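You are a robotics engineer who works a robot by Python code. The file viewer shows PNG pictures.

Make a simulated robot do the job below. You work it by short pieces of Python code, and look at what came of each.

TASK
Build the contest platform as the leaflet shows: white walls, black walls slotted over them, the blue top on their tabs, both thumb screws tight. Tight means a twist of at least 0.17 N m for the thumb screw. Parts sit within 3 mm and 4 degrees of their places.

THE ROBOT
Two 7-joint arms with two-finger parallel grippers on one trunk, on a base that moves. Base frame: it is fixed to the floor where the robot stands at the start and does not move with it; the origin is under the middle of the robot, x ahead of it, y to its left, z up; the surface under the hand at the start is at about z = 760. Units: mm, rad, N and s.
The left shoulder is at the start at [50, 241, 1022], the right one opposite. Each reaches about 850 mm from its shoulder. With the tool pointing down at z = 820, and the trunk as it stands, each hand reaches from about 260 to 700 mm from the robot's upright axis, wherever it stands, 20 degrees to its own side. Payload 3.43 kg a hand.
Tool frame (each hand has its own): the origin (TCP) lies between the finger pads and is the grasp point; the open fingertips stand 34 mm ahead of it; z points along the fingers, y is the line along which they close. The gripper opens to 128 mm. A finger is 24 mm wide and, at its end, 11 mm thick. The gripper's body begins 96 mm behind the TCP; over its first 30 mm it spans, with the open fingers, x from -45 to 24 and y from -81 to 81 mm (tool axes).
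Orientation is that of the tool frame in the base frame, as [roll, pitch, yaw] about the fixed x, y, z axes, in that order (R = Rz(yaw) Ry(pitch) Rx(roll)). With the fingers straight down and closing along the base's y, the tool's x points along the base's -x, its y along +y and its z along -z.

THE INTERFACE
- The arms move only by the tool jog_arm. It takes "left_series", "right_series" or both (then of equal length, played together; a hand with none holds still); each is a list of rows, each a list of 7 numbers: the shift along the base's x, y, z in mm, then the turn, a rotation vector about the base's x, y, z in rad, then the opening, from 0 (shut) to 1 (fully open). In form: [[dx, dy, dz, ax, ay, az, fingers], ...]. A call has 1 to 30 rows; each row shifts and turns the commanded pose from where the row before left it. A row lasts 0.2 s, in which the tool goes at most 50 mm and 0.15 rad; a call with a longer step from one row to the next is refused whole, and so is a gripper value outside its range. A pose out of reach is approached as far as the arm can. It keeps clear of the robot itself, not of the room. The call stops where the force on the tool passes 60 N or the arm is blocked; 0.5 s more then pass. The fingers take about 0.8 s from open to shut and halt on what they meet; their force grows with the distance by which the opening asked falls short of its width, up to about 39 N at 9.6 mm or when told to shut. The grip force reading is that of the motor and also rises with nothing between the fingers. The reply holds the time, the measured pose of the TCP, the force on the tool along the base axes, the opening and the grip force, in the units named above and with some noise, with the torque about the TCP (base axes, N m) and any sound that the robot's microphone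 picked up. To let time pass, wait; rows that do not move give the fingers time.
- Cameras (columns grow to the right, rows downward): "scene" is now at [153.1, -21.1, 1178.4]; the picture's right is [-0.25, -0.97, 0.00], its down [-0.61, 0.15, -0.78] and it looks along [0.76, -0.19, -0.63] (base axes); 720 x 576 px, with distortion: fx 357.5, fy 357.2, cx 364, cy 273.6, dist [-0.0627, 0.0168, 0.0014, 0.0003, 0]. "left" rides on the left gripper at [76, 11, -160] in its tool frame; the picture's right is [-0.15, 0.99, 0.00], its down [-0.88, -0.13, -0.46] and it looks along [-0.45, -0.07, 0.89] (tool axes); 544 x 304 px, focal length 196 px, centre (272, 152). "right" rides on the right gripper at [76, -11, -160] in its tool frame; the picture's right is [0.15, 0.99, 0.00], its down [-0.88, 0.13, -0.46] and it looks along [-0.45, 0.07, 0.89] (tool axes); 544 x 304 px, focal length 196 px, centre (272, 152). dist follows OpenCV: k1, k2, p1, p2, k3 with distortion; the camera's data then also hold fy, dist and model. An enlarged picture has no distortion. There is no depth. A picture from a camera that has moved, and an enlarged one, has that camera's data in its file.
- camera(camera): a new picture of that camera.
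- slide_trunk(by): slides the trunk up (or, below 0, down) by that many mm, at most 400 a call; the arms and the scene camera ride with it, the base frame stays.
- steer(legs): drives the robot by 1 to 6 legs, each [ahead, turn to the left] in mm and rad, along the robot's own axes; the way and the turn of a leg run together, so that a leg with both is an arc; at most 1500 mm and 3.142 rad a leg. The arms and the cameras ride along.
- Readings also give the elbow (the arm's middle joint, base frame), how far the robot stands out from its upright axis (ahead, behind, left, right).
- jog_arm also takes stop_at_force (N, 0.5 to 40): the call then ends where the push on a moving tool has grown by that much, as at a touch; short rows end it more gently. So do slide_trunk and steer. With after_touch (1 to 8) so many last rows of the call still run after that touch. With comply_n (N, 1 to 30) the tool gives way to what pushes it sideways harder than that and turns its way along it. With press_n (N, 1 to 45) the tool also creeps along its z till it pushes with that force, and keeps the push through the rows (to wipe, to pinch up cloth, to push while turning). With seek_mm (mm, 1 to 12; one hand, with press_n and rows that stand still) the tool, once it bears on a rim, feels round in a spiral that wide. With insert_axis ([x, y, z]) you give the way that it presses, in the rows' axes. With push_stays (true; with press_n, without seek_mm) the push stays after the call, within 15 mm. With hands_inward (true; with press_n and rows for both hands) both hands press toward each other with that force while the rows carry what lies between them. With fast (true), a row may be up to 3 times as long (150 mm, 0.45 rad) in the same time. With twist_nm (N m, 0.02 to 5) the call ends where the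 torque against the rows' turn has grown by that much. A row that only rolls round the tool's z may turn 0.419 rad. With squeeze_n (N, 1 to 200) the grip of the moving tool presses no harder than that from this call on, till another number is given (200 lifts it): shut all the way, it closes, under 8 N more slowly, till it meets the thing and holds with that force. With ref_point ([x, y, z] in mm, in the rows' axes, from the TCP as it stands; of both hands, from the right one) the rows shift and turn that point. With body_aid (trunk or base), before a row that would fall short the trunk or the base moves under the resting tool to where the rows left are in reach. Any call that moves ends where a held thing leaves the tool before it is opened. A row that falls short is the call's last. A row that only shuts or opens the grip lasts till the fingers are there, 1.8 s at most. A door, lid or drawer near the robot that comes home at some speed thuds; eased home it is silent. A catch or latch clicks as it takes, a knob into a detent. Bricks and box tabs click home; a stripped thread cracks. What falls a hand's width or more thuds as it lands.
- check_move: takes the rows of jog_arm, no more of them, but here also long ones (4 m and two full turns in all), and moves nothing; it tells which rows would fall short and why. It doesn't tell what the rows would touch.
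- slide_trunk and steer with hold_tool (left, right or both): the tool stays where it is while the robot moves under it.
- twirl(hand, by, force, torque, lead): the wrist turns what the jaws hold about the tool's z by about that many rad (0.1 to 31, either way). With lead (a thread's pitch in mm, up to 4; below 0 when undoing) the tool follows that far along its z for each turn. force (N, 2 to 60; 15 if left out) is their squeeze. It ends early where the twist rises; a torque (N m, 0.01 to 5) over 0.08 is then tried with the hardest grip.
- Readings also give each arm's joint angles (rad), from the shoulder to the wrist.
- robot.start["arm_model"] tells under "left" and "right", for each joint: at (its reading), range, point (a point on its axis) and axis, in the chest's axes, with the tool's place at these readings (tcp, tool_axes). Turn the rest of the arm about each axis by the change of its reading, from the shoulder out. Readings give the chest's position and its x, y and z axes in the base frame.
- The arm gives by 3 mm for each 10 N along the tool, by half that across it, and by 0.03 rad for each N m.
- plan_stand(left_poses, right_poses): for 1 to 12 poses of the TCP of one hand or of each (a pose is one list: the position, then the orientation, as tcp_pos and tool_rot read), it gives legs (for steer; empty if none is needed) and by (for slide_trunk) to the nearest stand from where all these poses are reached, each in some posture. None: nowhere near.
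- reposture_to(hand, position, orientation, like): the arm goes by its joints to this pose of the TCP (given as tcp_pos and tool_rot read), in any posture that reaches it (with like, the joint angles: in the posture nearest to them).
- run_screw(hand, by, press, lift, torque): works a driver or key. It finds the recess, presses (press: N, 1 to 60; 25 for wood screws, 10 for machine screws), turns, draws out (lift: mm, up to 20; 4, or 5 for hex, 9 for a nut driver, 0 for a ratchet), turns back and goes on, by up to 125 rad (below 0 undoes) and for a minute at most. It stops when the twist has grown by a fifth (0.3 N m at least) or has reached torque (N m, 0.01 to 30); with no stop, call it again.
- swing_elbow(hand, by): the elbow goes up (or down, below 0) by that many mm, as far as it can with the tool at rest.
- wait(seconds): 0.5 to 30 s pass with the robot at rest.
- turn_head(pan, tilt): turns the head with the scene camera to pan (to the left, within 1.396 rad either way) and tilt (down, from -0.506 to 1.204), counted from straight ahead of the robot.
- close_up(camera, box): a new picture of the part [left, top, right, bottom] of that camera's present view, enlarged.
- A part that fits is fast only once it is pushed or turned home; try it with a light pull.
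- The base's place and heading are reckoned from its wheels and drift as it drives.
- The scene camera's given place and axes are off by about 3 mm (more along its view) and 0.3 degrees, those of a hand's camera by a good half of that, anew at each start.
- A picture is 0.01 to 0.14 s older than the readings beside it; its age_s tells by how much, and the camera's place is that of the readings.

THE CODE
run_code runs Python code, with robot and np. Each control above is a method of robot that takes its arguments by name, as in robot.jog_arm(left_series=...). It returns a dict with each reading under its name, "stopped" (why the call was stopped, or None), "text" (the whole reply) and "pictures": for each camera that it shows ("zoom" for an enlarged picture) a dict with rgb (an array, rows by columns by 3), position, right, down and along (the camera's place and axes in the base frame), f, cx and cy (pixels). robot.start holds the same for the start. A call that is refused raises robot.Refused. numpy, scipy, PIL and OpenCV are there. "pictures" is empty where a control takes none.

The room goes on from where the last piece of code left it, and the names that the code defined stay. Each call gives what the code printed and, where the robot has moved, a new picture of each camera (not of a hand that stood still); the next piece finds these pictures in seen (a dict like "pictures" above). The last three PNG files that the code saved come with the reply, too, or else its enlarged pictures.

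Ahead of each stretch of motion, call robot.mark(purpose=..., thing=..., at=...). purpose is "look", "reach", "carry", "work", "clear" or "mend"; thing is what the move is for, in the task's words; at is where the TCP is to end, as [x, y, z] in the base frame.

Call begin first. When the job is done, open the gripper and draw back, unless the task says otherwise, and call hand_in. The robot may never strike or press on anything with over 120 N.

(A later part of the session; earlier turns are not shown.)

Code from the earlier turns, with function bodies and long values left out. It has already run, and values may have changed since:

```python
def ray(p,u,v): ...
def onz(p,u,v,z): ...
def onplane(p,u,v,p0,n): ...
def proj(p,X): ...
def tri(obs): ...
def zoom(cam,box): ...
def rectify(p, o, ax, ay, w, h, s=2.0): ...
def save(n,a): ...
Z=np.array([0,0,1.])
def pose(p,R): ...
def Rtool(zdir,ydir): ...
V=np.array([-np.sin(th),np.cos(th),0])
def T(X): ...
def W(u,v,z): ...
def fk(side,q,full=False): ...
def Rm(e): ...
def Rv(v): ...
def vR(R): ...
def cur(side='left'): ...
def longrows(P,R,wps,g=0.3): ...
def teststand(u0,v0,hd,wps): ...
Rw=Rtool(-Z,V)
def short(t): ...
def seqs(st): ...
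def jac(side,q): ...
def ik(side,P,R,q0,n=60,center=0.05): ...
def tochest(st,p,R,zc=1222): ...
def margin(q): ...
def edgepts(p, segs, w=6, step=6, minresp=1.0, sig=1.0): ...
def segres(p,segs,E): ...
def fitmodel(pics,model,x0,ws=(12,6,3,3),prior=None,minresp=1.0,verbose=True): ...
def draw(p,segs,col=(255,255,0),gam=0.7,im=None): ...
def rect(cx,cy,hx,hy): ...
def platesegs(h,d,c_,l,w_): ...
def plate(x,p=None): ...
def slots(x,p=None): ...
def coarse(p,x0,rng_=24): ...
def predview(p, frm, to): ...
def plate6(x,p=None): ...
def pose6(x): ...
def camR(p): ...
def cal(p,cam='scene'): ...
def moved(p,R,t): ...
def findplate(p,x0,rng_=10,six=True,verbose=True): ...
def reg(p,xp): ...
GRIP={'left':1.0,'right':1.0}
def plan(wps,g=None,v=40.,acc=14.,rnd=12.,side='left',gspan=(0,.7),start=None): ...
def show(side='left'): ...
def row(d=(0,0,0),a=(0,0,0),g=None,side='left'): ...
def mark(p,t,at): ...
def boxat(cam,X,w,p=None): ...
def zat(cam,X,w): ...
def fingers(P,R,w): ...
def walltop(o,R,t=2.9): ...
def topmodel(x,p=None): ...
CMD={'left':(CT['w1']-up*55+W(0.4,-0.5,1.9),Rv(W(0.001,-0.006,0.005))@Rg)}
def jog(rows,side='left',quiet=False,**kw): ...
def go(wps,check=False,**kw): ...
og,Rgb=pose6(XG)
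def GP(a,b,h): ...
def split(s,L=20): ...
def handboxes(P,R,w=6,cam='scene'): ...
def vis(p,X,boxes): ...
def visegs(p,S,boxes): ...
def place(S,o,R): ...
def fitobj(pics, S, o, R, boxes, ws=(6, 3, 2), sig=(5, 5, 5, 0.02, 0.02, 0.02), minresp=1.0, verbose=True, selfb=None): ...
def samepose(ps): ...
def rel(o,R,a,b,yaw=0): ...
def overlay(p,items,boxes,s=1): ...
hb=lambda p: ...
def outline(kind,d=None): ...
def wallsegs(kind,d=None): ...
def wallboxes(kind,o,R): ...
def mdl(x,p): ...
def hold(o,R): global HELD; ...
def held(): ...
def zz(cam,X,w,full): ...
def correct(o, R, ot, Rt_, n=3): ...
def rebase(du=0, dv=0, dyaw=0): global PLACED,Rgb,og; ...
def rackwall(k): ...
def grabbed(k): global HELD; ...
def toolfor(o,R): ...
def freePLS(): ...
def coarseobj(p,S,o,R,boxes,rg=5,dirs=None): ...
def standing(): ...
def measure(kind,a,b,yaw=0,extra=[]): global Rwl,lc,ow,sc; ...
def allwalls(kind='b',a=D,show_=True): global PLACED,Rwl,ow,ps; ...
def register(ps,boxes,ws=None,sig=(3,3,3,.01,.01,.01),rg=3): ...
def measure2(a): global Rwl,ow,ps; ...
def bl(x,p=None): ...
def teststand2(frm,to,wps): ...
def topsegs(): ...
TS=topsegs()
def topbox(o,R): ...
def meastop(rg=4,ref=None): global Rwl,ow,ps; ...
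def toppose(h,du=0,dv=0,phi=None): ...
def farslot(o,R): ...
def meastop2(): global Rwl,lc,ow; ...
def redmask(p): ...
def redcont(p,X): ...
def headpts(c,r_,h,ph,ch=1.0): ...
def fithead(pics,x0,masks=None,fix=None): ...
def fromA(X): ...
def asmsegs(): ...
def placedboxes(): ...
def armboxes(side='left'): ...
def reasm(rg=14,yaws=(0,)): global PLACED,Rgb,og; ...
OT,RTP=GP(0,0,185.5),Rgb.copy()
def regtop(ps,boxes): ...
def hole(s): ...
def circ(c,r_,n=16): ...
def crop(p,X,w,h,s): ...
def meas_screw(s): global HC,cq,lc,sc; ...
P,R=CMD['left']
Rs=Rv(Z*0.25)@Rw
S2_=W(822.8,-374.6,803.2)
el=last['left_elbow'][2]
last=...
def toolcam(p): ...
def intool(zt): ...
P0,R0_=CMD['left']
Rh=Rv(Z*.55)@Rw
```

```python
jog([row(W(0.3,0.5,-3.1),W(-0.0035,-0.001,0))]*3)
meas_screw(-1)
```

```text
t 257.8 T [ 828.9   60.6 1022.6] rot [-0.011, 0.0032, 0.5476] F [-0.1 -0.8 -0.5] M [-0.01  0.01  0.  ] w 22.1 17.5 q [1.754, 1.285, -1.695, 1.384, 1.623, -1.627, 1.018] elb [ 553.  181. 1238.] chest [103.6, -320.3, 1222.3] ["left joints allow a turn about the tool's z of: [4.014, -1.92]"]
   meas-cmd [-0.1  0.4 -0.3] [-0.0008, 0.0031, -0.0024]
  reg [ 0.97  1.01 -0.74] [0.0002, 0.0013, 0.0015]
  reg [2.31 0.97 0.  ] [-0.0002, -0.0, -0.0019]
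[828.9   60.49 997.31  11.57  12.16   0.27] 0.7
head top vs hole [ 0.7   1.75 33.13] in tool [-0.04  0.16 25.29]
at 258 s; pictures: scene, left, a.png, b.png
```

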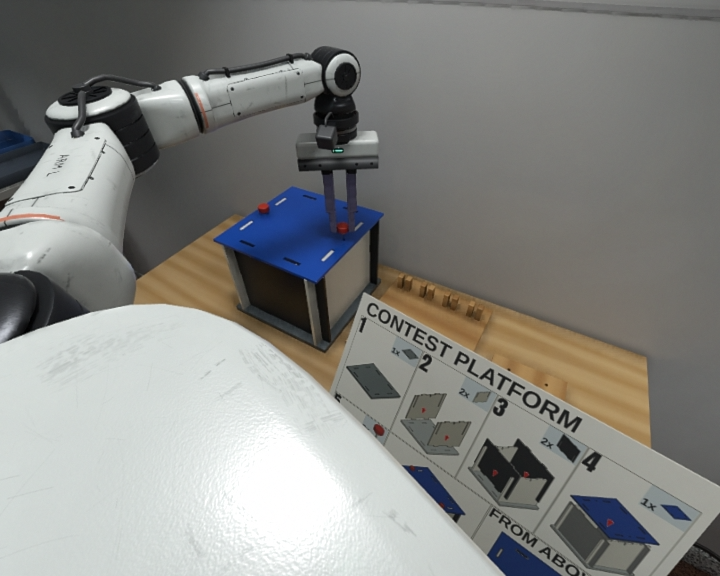

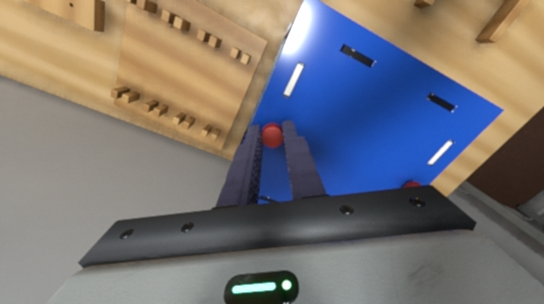

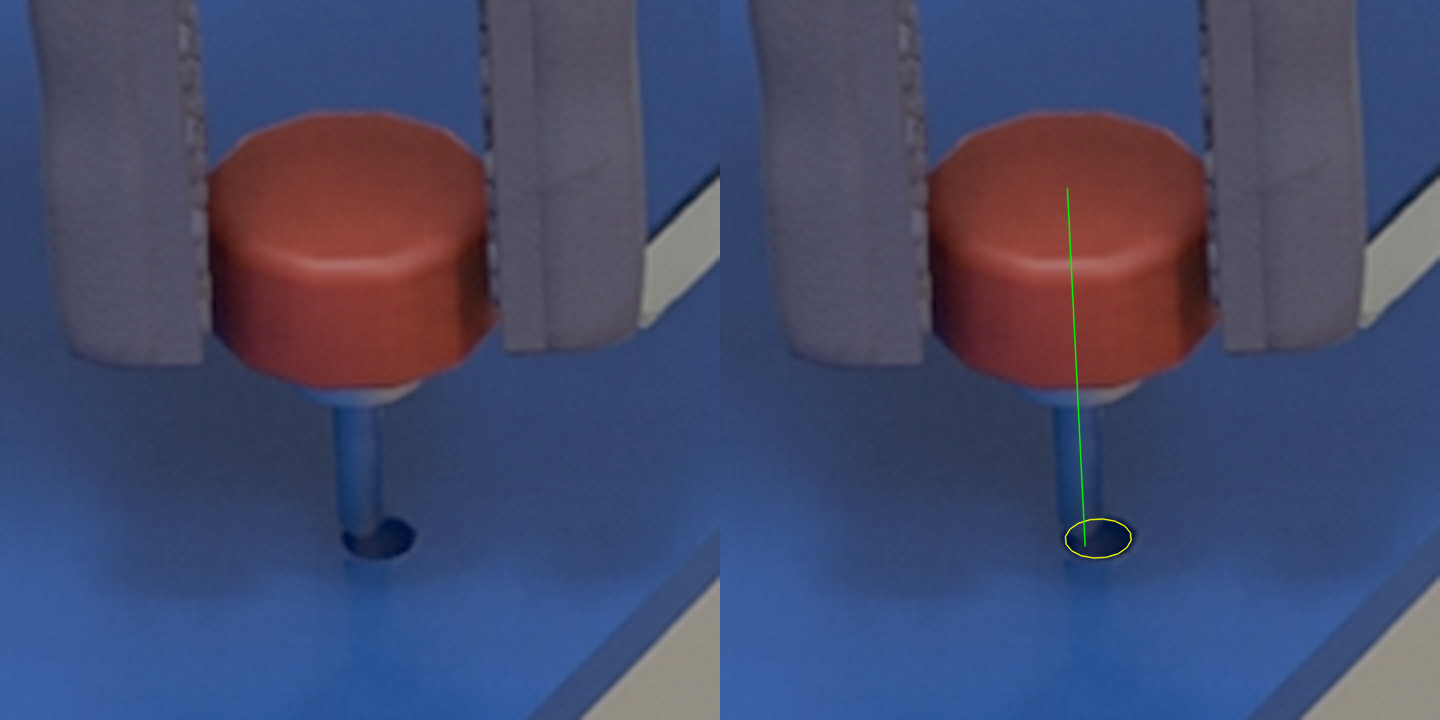

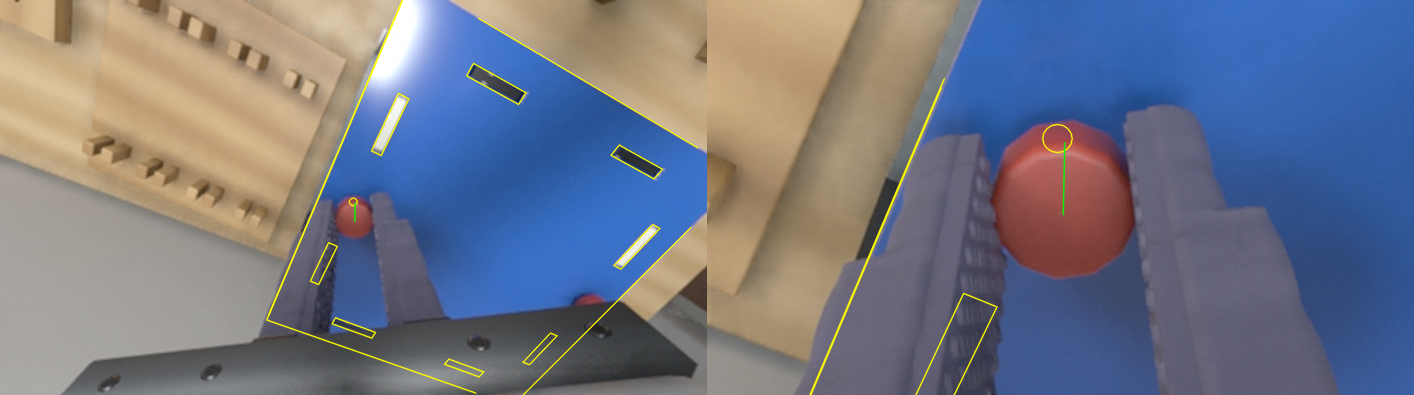

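```python
mark('work','thumb screw',cur()[0]-Z*16)
jog([row(W(-0.2,-0.85,0))]*2)
meas_screw(-1)
```

```text
t 258.5 T [ 828.3   58.4 1022.5] rot [-0.0097, 0.0025, 0.5466] F [ 0.1  0.3 -1.1] M [-0.02  0.03  0.  ] w 22.1 17.2 q [1.754, 1.281, -1.695, 1.388, 1.621, -1.627, 1.023] elb [ 555.  180. 1238.] chest [103.6, -320.3, 1222.3] ["left joints allow a turn about the tool's z of: [4.014, -1.92]"]
   meas-cmd [-0.4 -0.1 -0.4] [0.0006, 0.0028, -0.0034]
  reg [ 1.    1.15 -1.01] [-0.0002, 0.0013, 0.0014]
  reg [ 0.4  -0.04 -0.  ] [-0.0003, -0.0, -0.0017]
[828.9   58.51 998.18  11.58  12.25   0.27] 0.63
head top vs hole [ 0.71 -0.22 34.01] in tool [-0.67 -0.02 24.32]
at 259 s; pictures: scene, a.png, b.png
```

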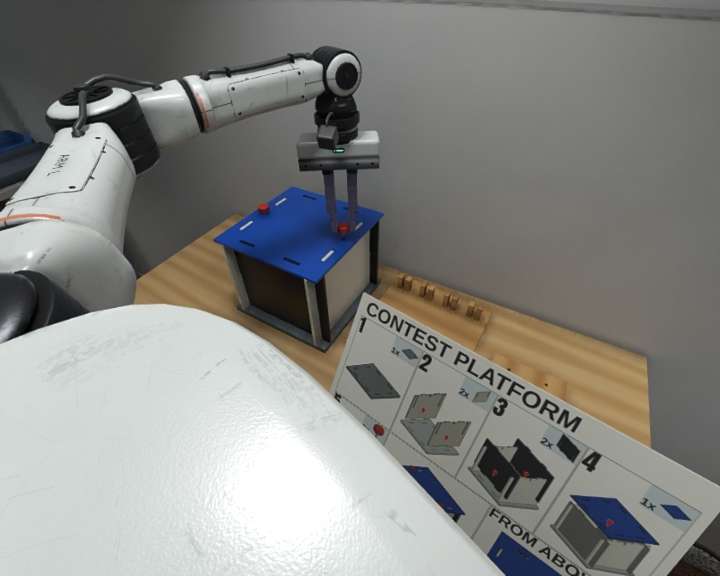

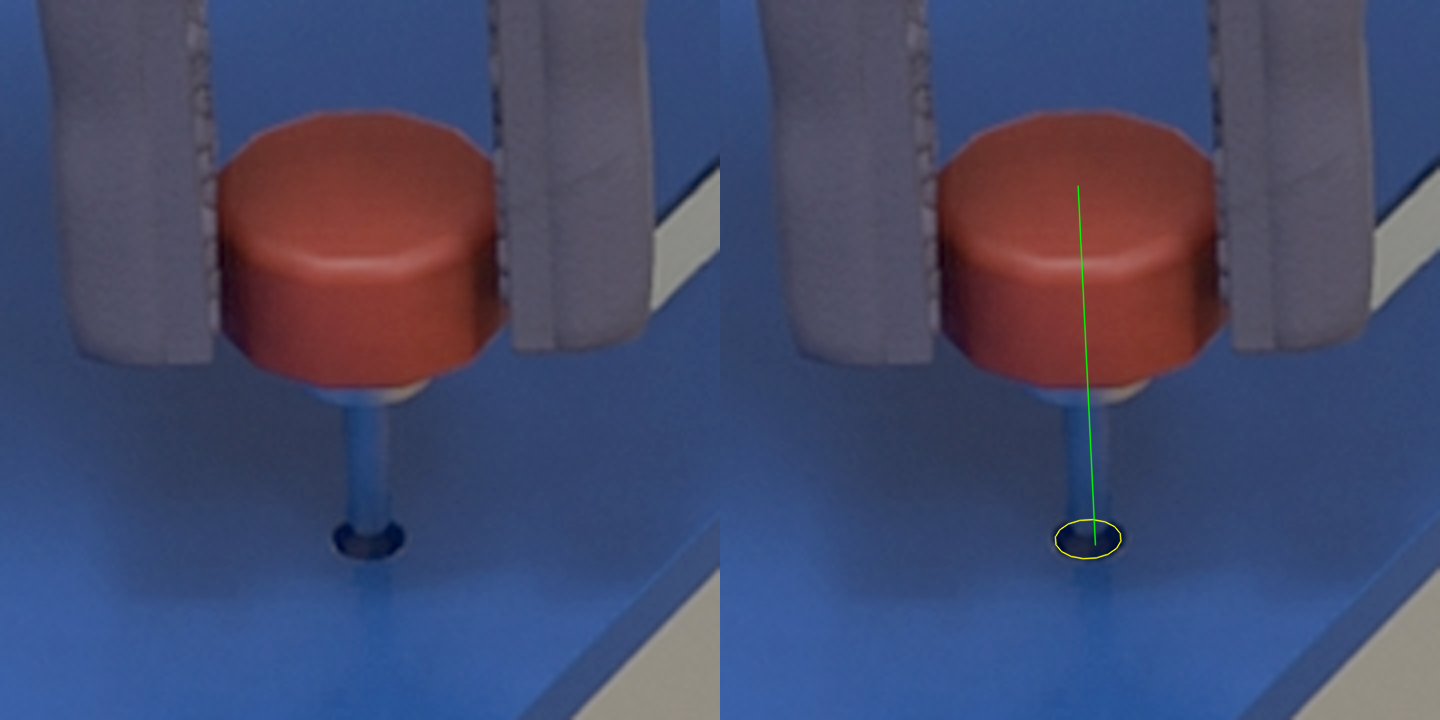

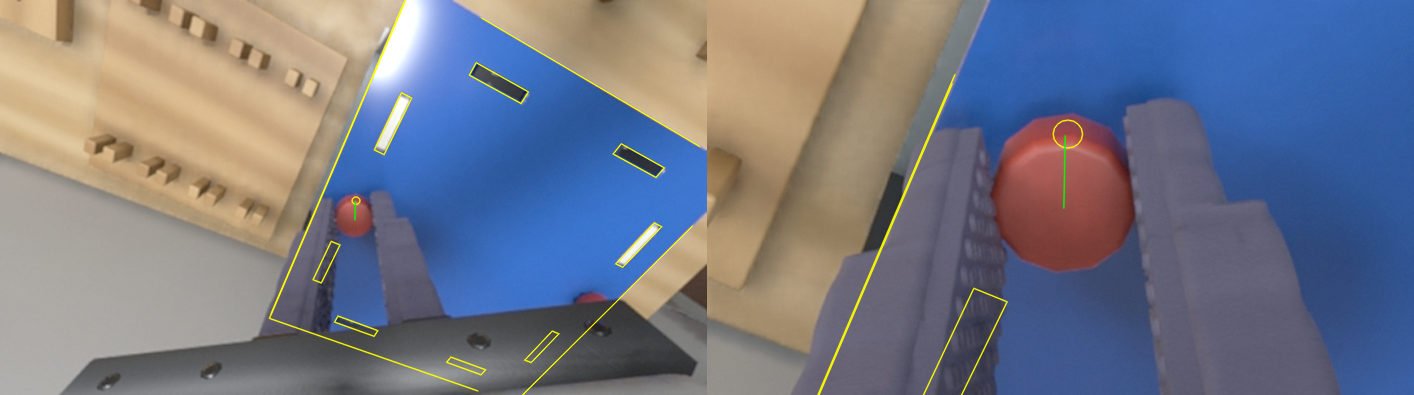

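```python
jog([row(W(0,0,-1.6))]*11,stop_at_force=4)
meas_screw(-1)
```

```text
t 261.2 T [ 828.7   59.6 1008.6] rot [-0.0132, 0.0037, 0.5476] F [-0.4 -0.1 -0.6] M [-0.04 -0.01  0.  ] w 22.0 17.3 q [1.723, 1.286, -1.698, 1.391, 1.62, -1.59, 1.021] elb [ 553.  183. 1236.] chest [103.6, -320.3, 1222.3] ["left joints allow a turn about the tool's z of: [4.014, -1.92]", "stopped in row 11 (left hand): the force on the tool changed by as much as was asked; the commanded pose now lies on the row's line, as far along as the tool got"]
   meas-cmd [0. 0. 0.] [0.0, 0.0, 0.0]
  reg [ 1.09  1.15 -0.9 ] [-0.0002, 0.0014, 0.0013]
  reg [ 1.02 -0.23 -0.01] [-0.0004, -0.0001, -0.0021]
[828.69  59.06 983.31  11.54  12.28   0.26] 0.74
head top vs hole [ 0.49  0.32 19.14] in tool [ 0.11 -0.11 25.3 ]
at 261 s; pictures: scene, left, a.png, b.png
```

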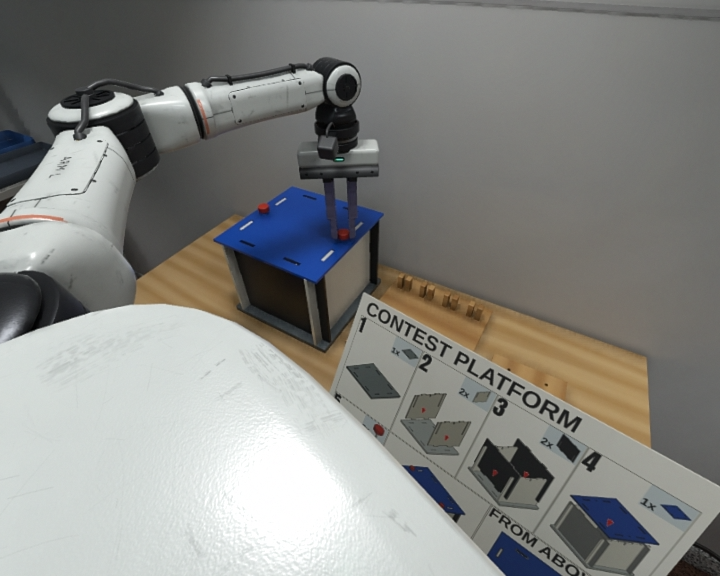

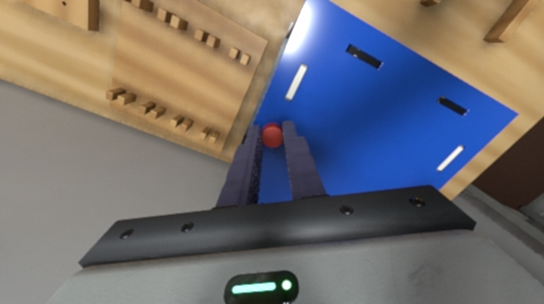

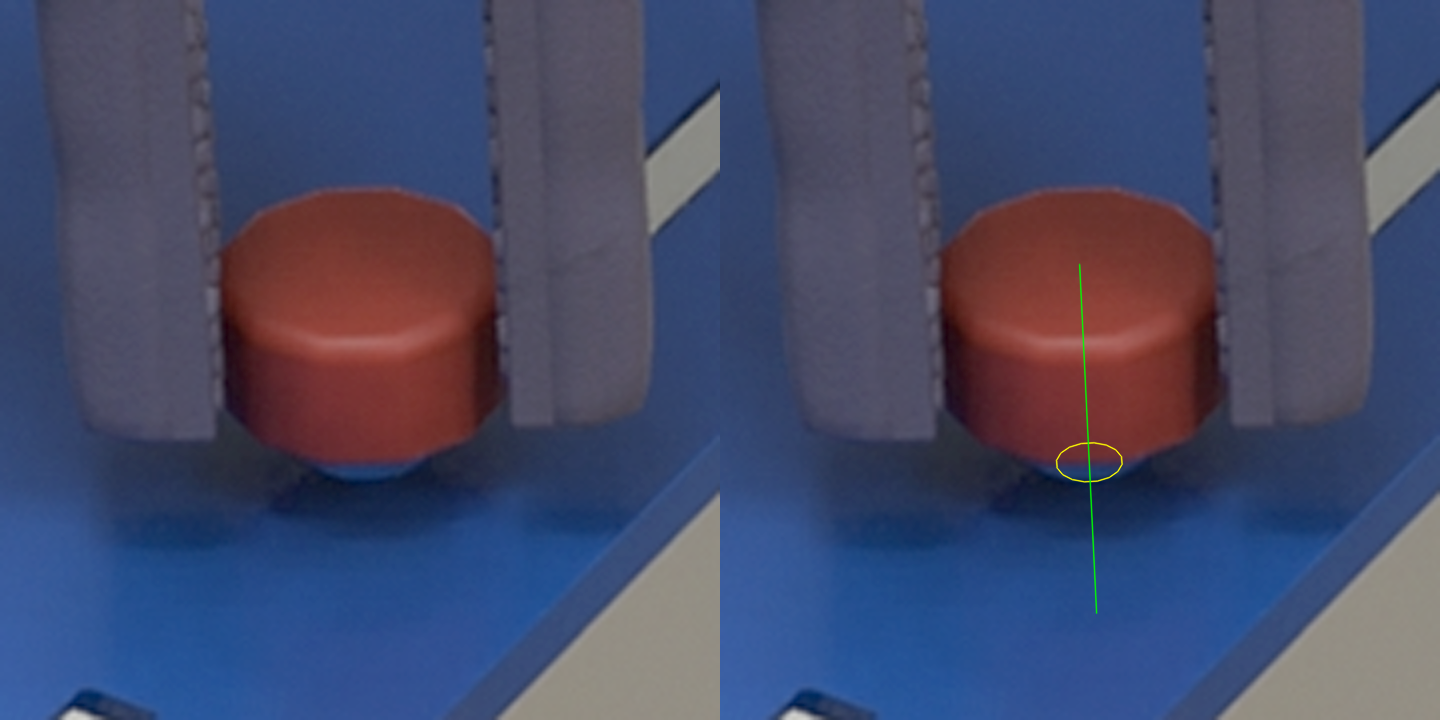

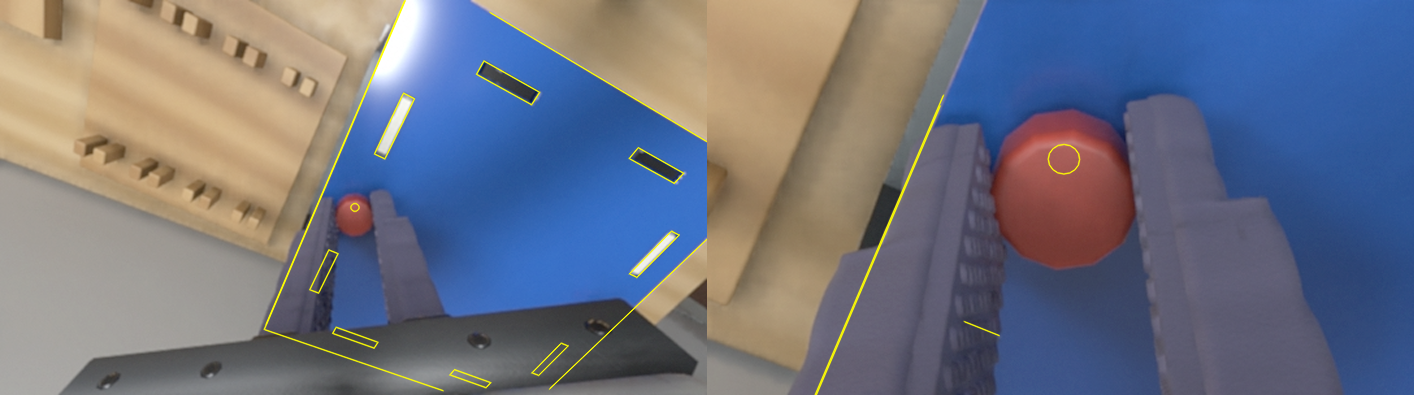

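```python
last=robot.twirl(hand='left',by=31,force=15,torque=0.25,lead=0.7);show()
CMD['left']=cur();GRIP['left']=last['left_gripper_width']/128
meas_screw(-1)
```

```text
t 326.7 T [ 828.9   59.4 1007.2] rot [-0.0119, -0.0064, -0.0996] F [1.5 1.2 0.2] M [-0.    0.01 -0.02] w 34.5 0.1 q [0.815, 1.056, -0.347, 1.393, 1.105, -1.99, 0.288] elb [ 564.  148. 1125.] chest [103.6, -320.3, 1222.0] ['fingers rolled: 25.796', 'strokes: 11', 'stopped: the twist at the wrist rose to the torque asked for']
  reg [ 0.91  1.1  -0.84] [-0.0002, 0.0015, 0.0002]
  reg [ 1.21  1.09 -0.01] [0.0, -0.0, -0.0001]
[828.47  58.29 980.99  11.47  12.34   0.63] 1.84
head top vs hole [ 0.27 -0.45 16.82] in tool [ 0.49 -0.85 26.22]
at 327 s; pictures: scene, left, a.png, b.png
```

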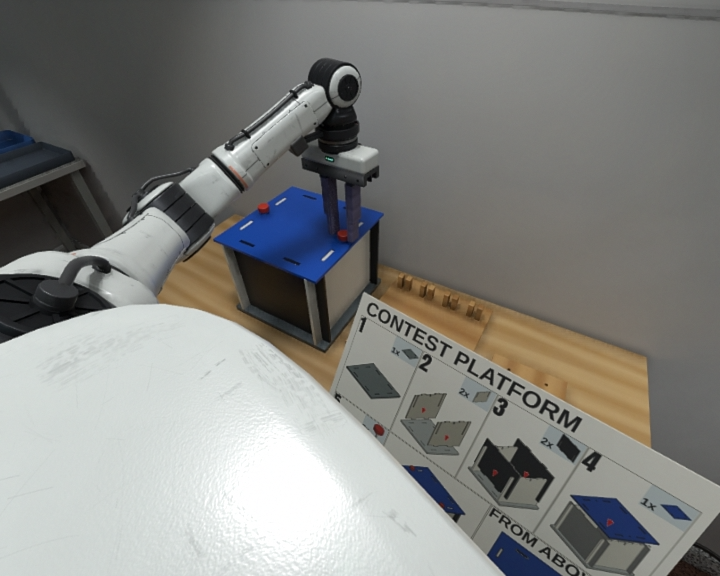

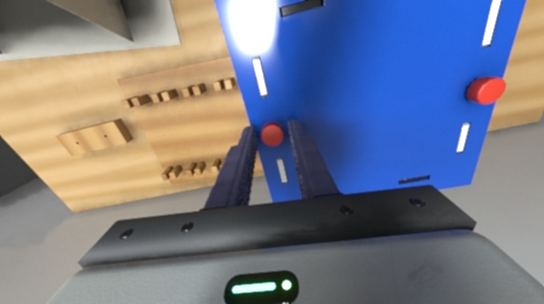

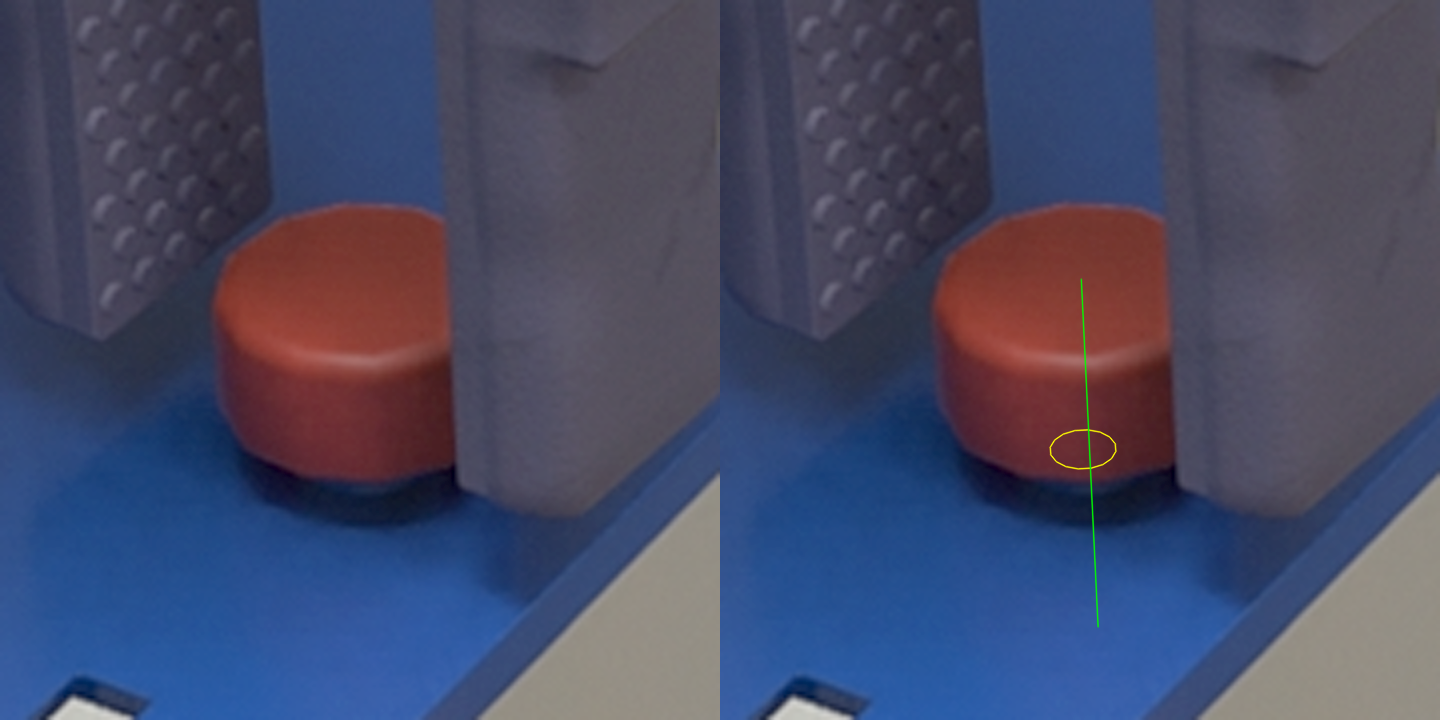

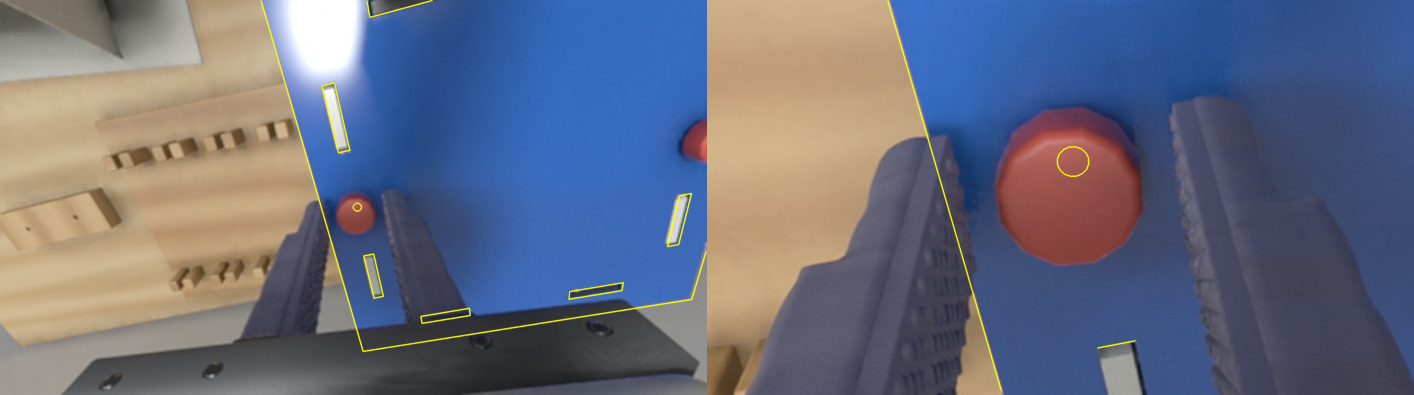

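```python
P,R=CMD['left'];end=W(770,40,1110)
mark('clear','thumb screw',end)
go([(P+Z*40,R),(end,R)],g=1.0,gspan=(0.2,0.9),check=True,rnd=8,v=30,squeeze_n=200)
p=reasm(4);P,R=cur()
fs=robot.camera(camera='scene')['pictures']['scene'];fl=robot.camera(camera='left')['pictures']['left']
q=zz('scene',OT,180,fs)
o,Rn=fitobj([q],np.vstack([TS[:24],TS[-24:]]),GP(0,0,185.5),Rgb,handboxes(P,R,128),ws=(4,3,2),selfb=topbox);print('top vs base',rel(o,Rn,0,0))
sc=regtop([q]+[zz('scene',hole(s),120,fs) for s in(1,-1)],handboxes(P,R,128))
for s,pp in zip((1,-1),sc[1:]):
    x=fithead([pp],np.r_[T(hole(s)+Z*16),11.6,12.2],fix={0:30,1:30,4:3});print(T(W(*x[:3])-hole(s)))
save('b.png',(255*(p['rgb']/255.)**.7).astype(np.uint8))
save('c.png',np.hstack([(255*(crop(pp,hole(s)+Z*8,150,150,4)['rgb']/255.)**.6).astype(np.uint8) for s,pp in zip((1,-1),sc[1:])]))
```

```text
t 328.6 T [ 770.1   37.5 1108.6] rot [-0.0059, -0.0067, -0.1006] F [-0.6  0.1 -0.6] M [ 0.01 -0.03  0.03] w 127.6 0.2 q [1.358, 1.321, -0.915, 1.63, 1.545, -2.012, 0.559] elb [ 543.  190. 1215.] chest [103.7, -320.3, 1221.8] ["left joints allow a turn about the tool's z of: [3.491, -2.443]"]
   meas-cmd [ 0.1 -2.5 -1.4] [0.006, -0.0006, -0.001]
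fit [0.0369, 0.001, -0.602, -0.0015, 0.0017, -0.0005] n 652 med 0.18 sd [0.0433, 0.0429, 0.0437, 0.0001, 0.0001, 0.0001]
base [831.31 161.17 772.19] [-0.0014, 0.001, -0.0254]
fit [0.6896, 0.9994, -0.8509, 0.0017, -0.0007, 0.0014] n 264 med 0.15 sd [0.1185, 0.1173, 0.1144, 0.0003, 0.0002, 0.0002]
top vs base (array([  0.66,   1.02, 184.65]), [0.0017, -0.0007, 0.0014])
  reg [ 1.32  1.45 -1.3 ] [0.0003, 0.0013, 0.0002]
[833.41 262.69 981.16  11.45  12.4    0.28] 0.52
[ 0.132 -0.047 16.949]
[828.21  58.28 981.07  11.53  12.43   0.09] 0.69
[ 0.014 -0.46  16.902]
at 329 s; pictures: scene, left, a.png, b.png, c.png
```

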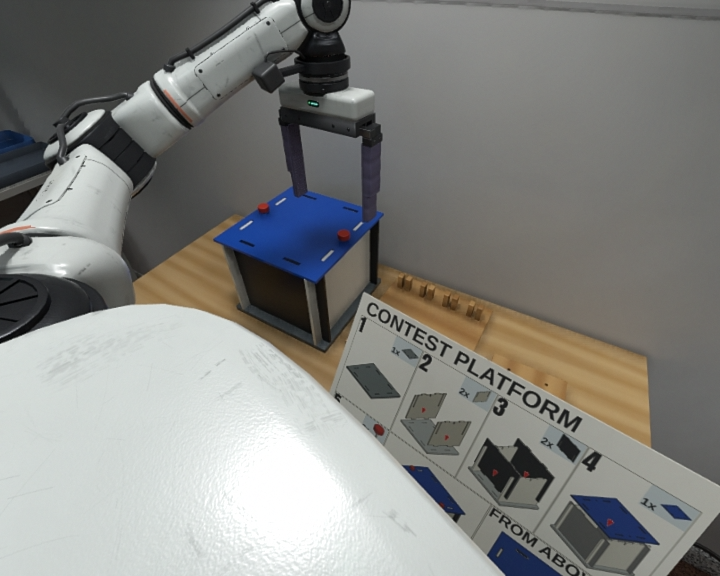

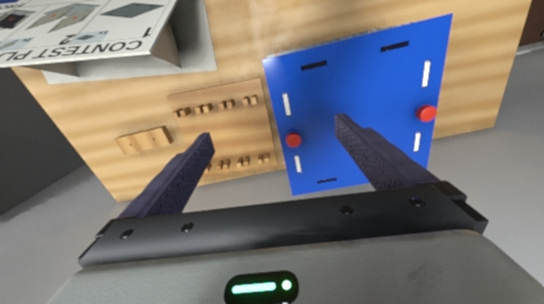

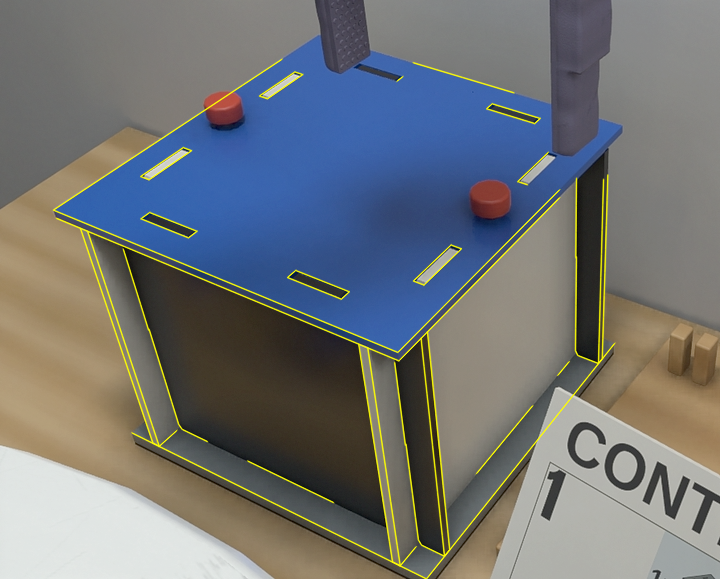

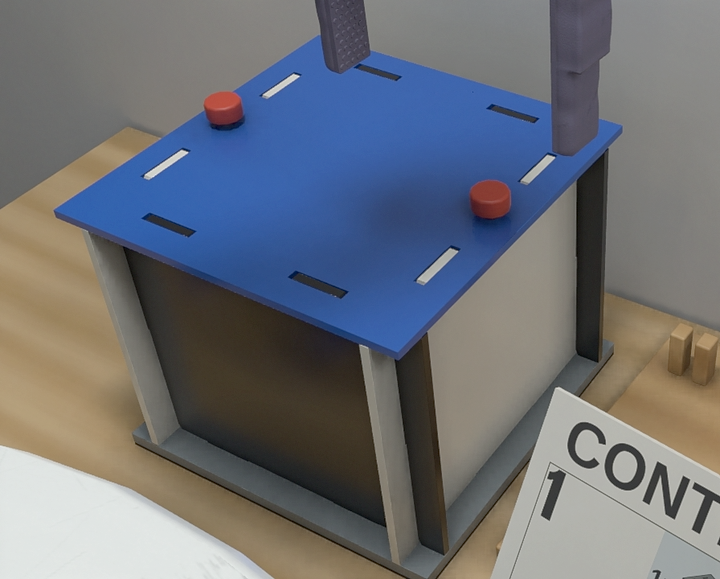

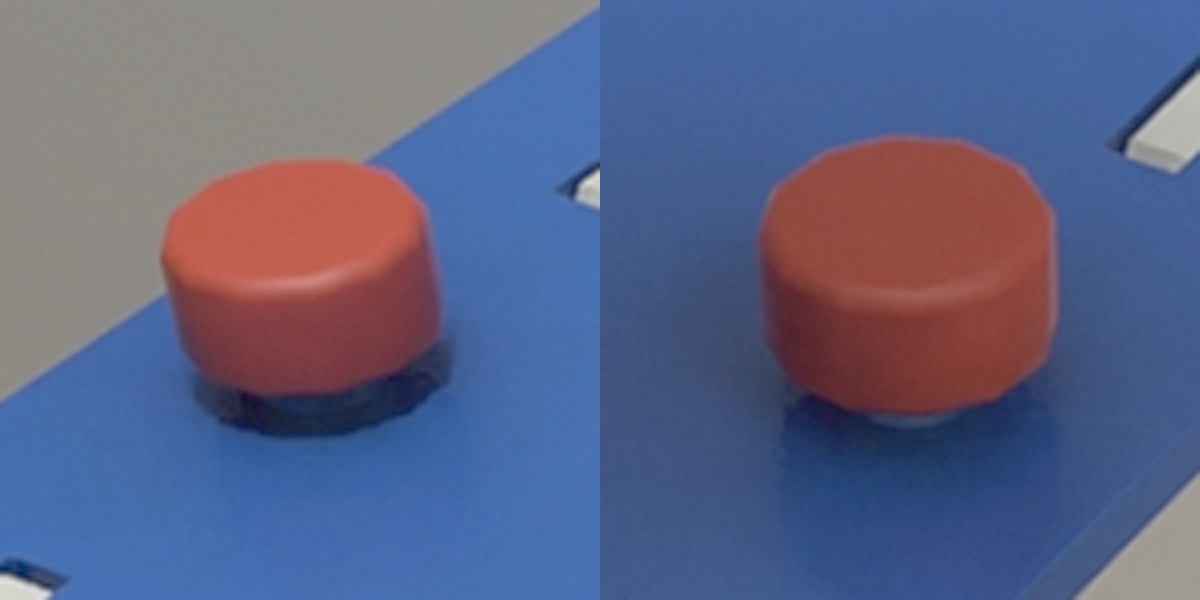

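Request:
hand_in()

```text
Handed in.
```

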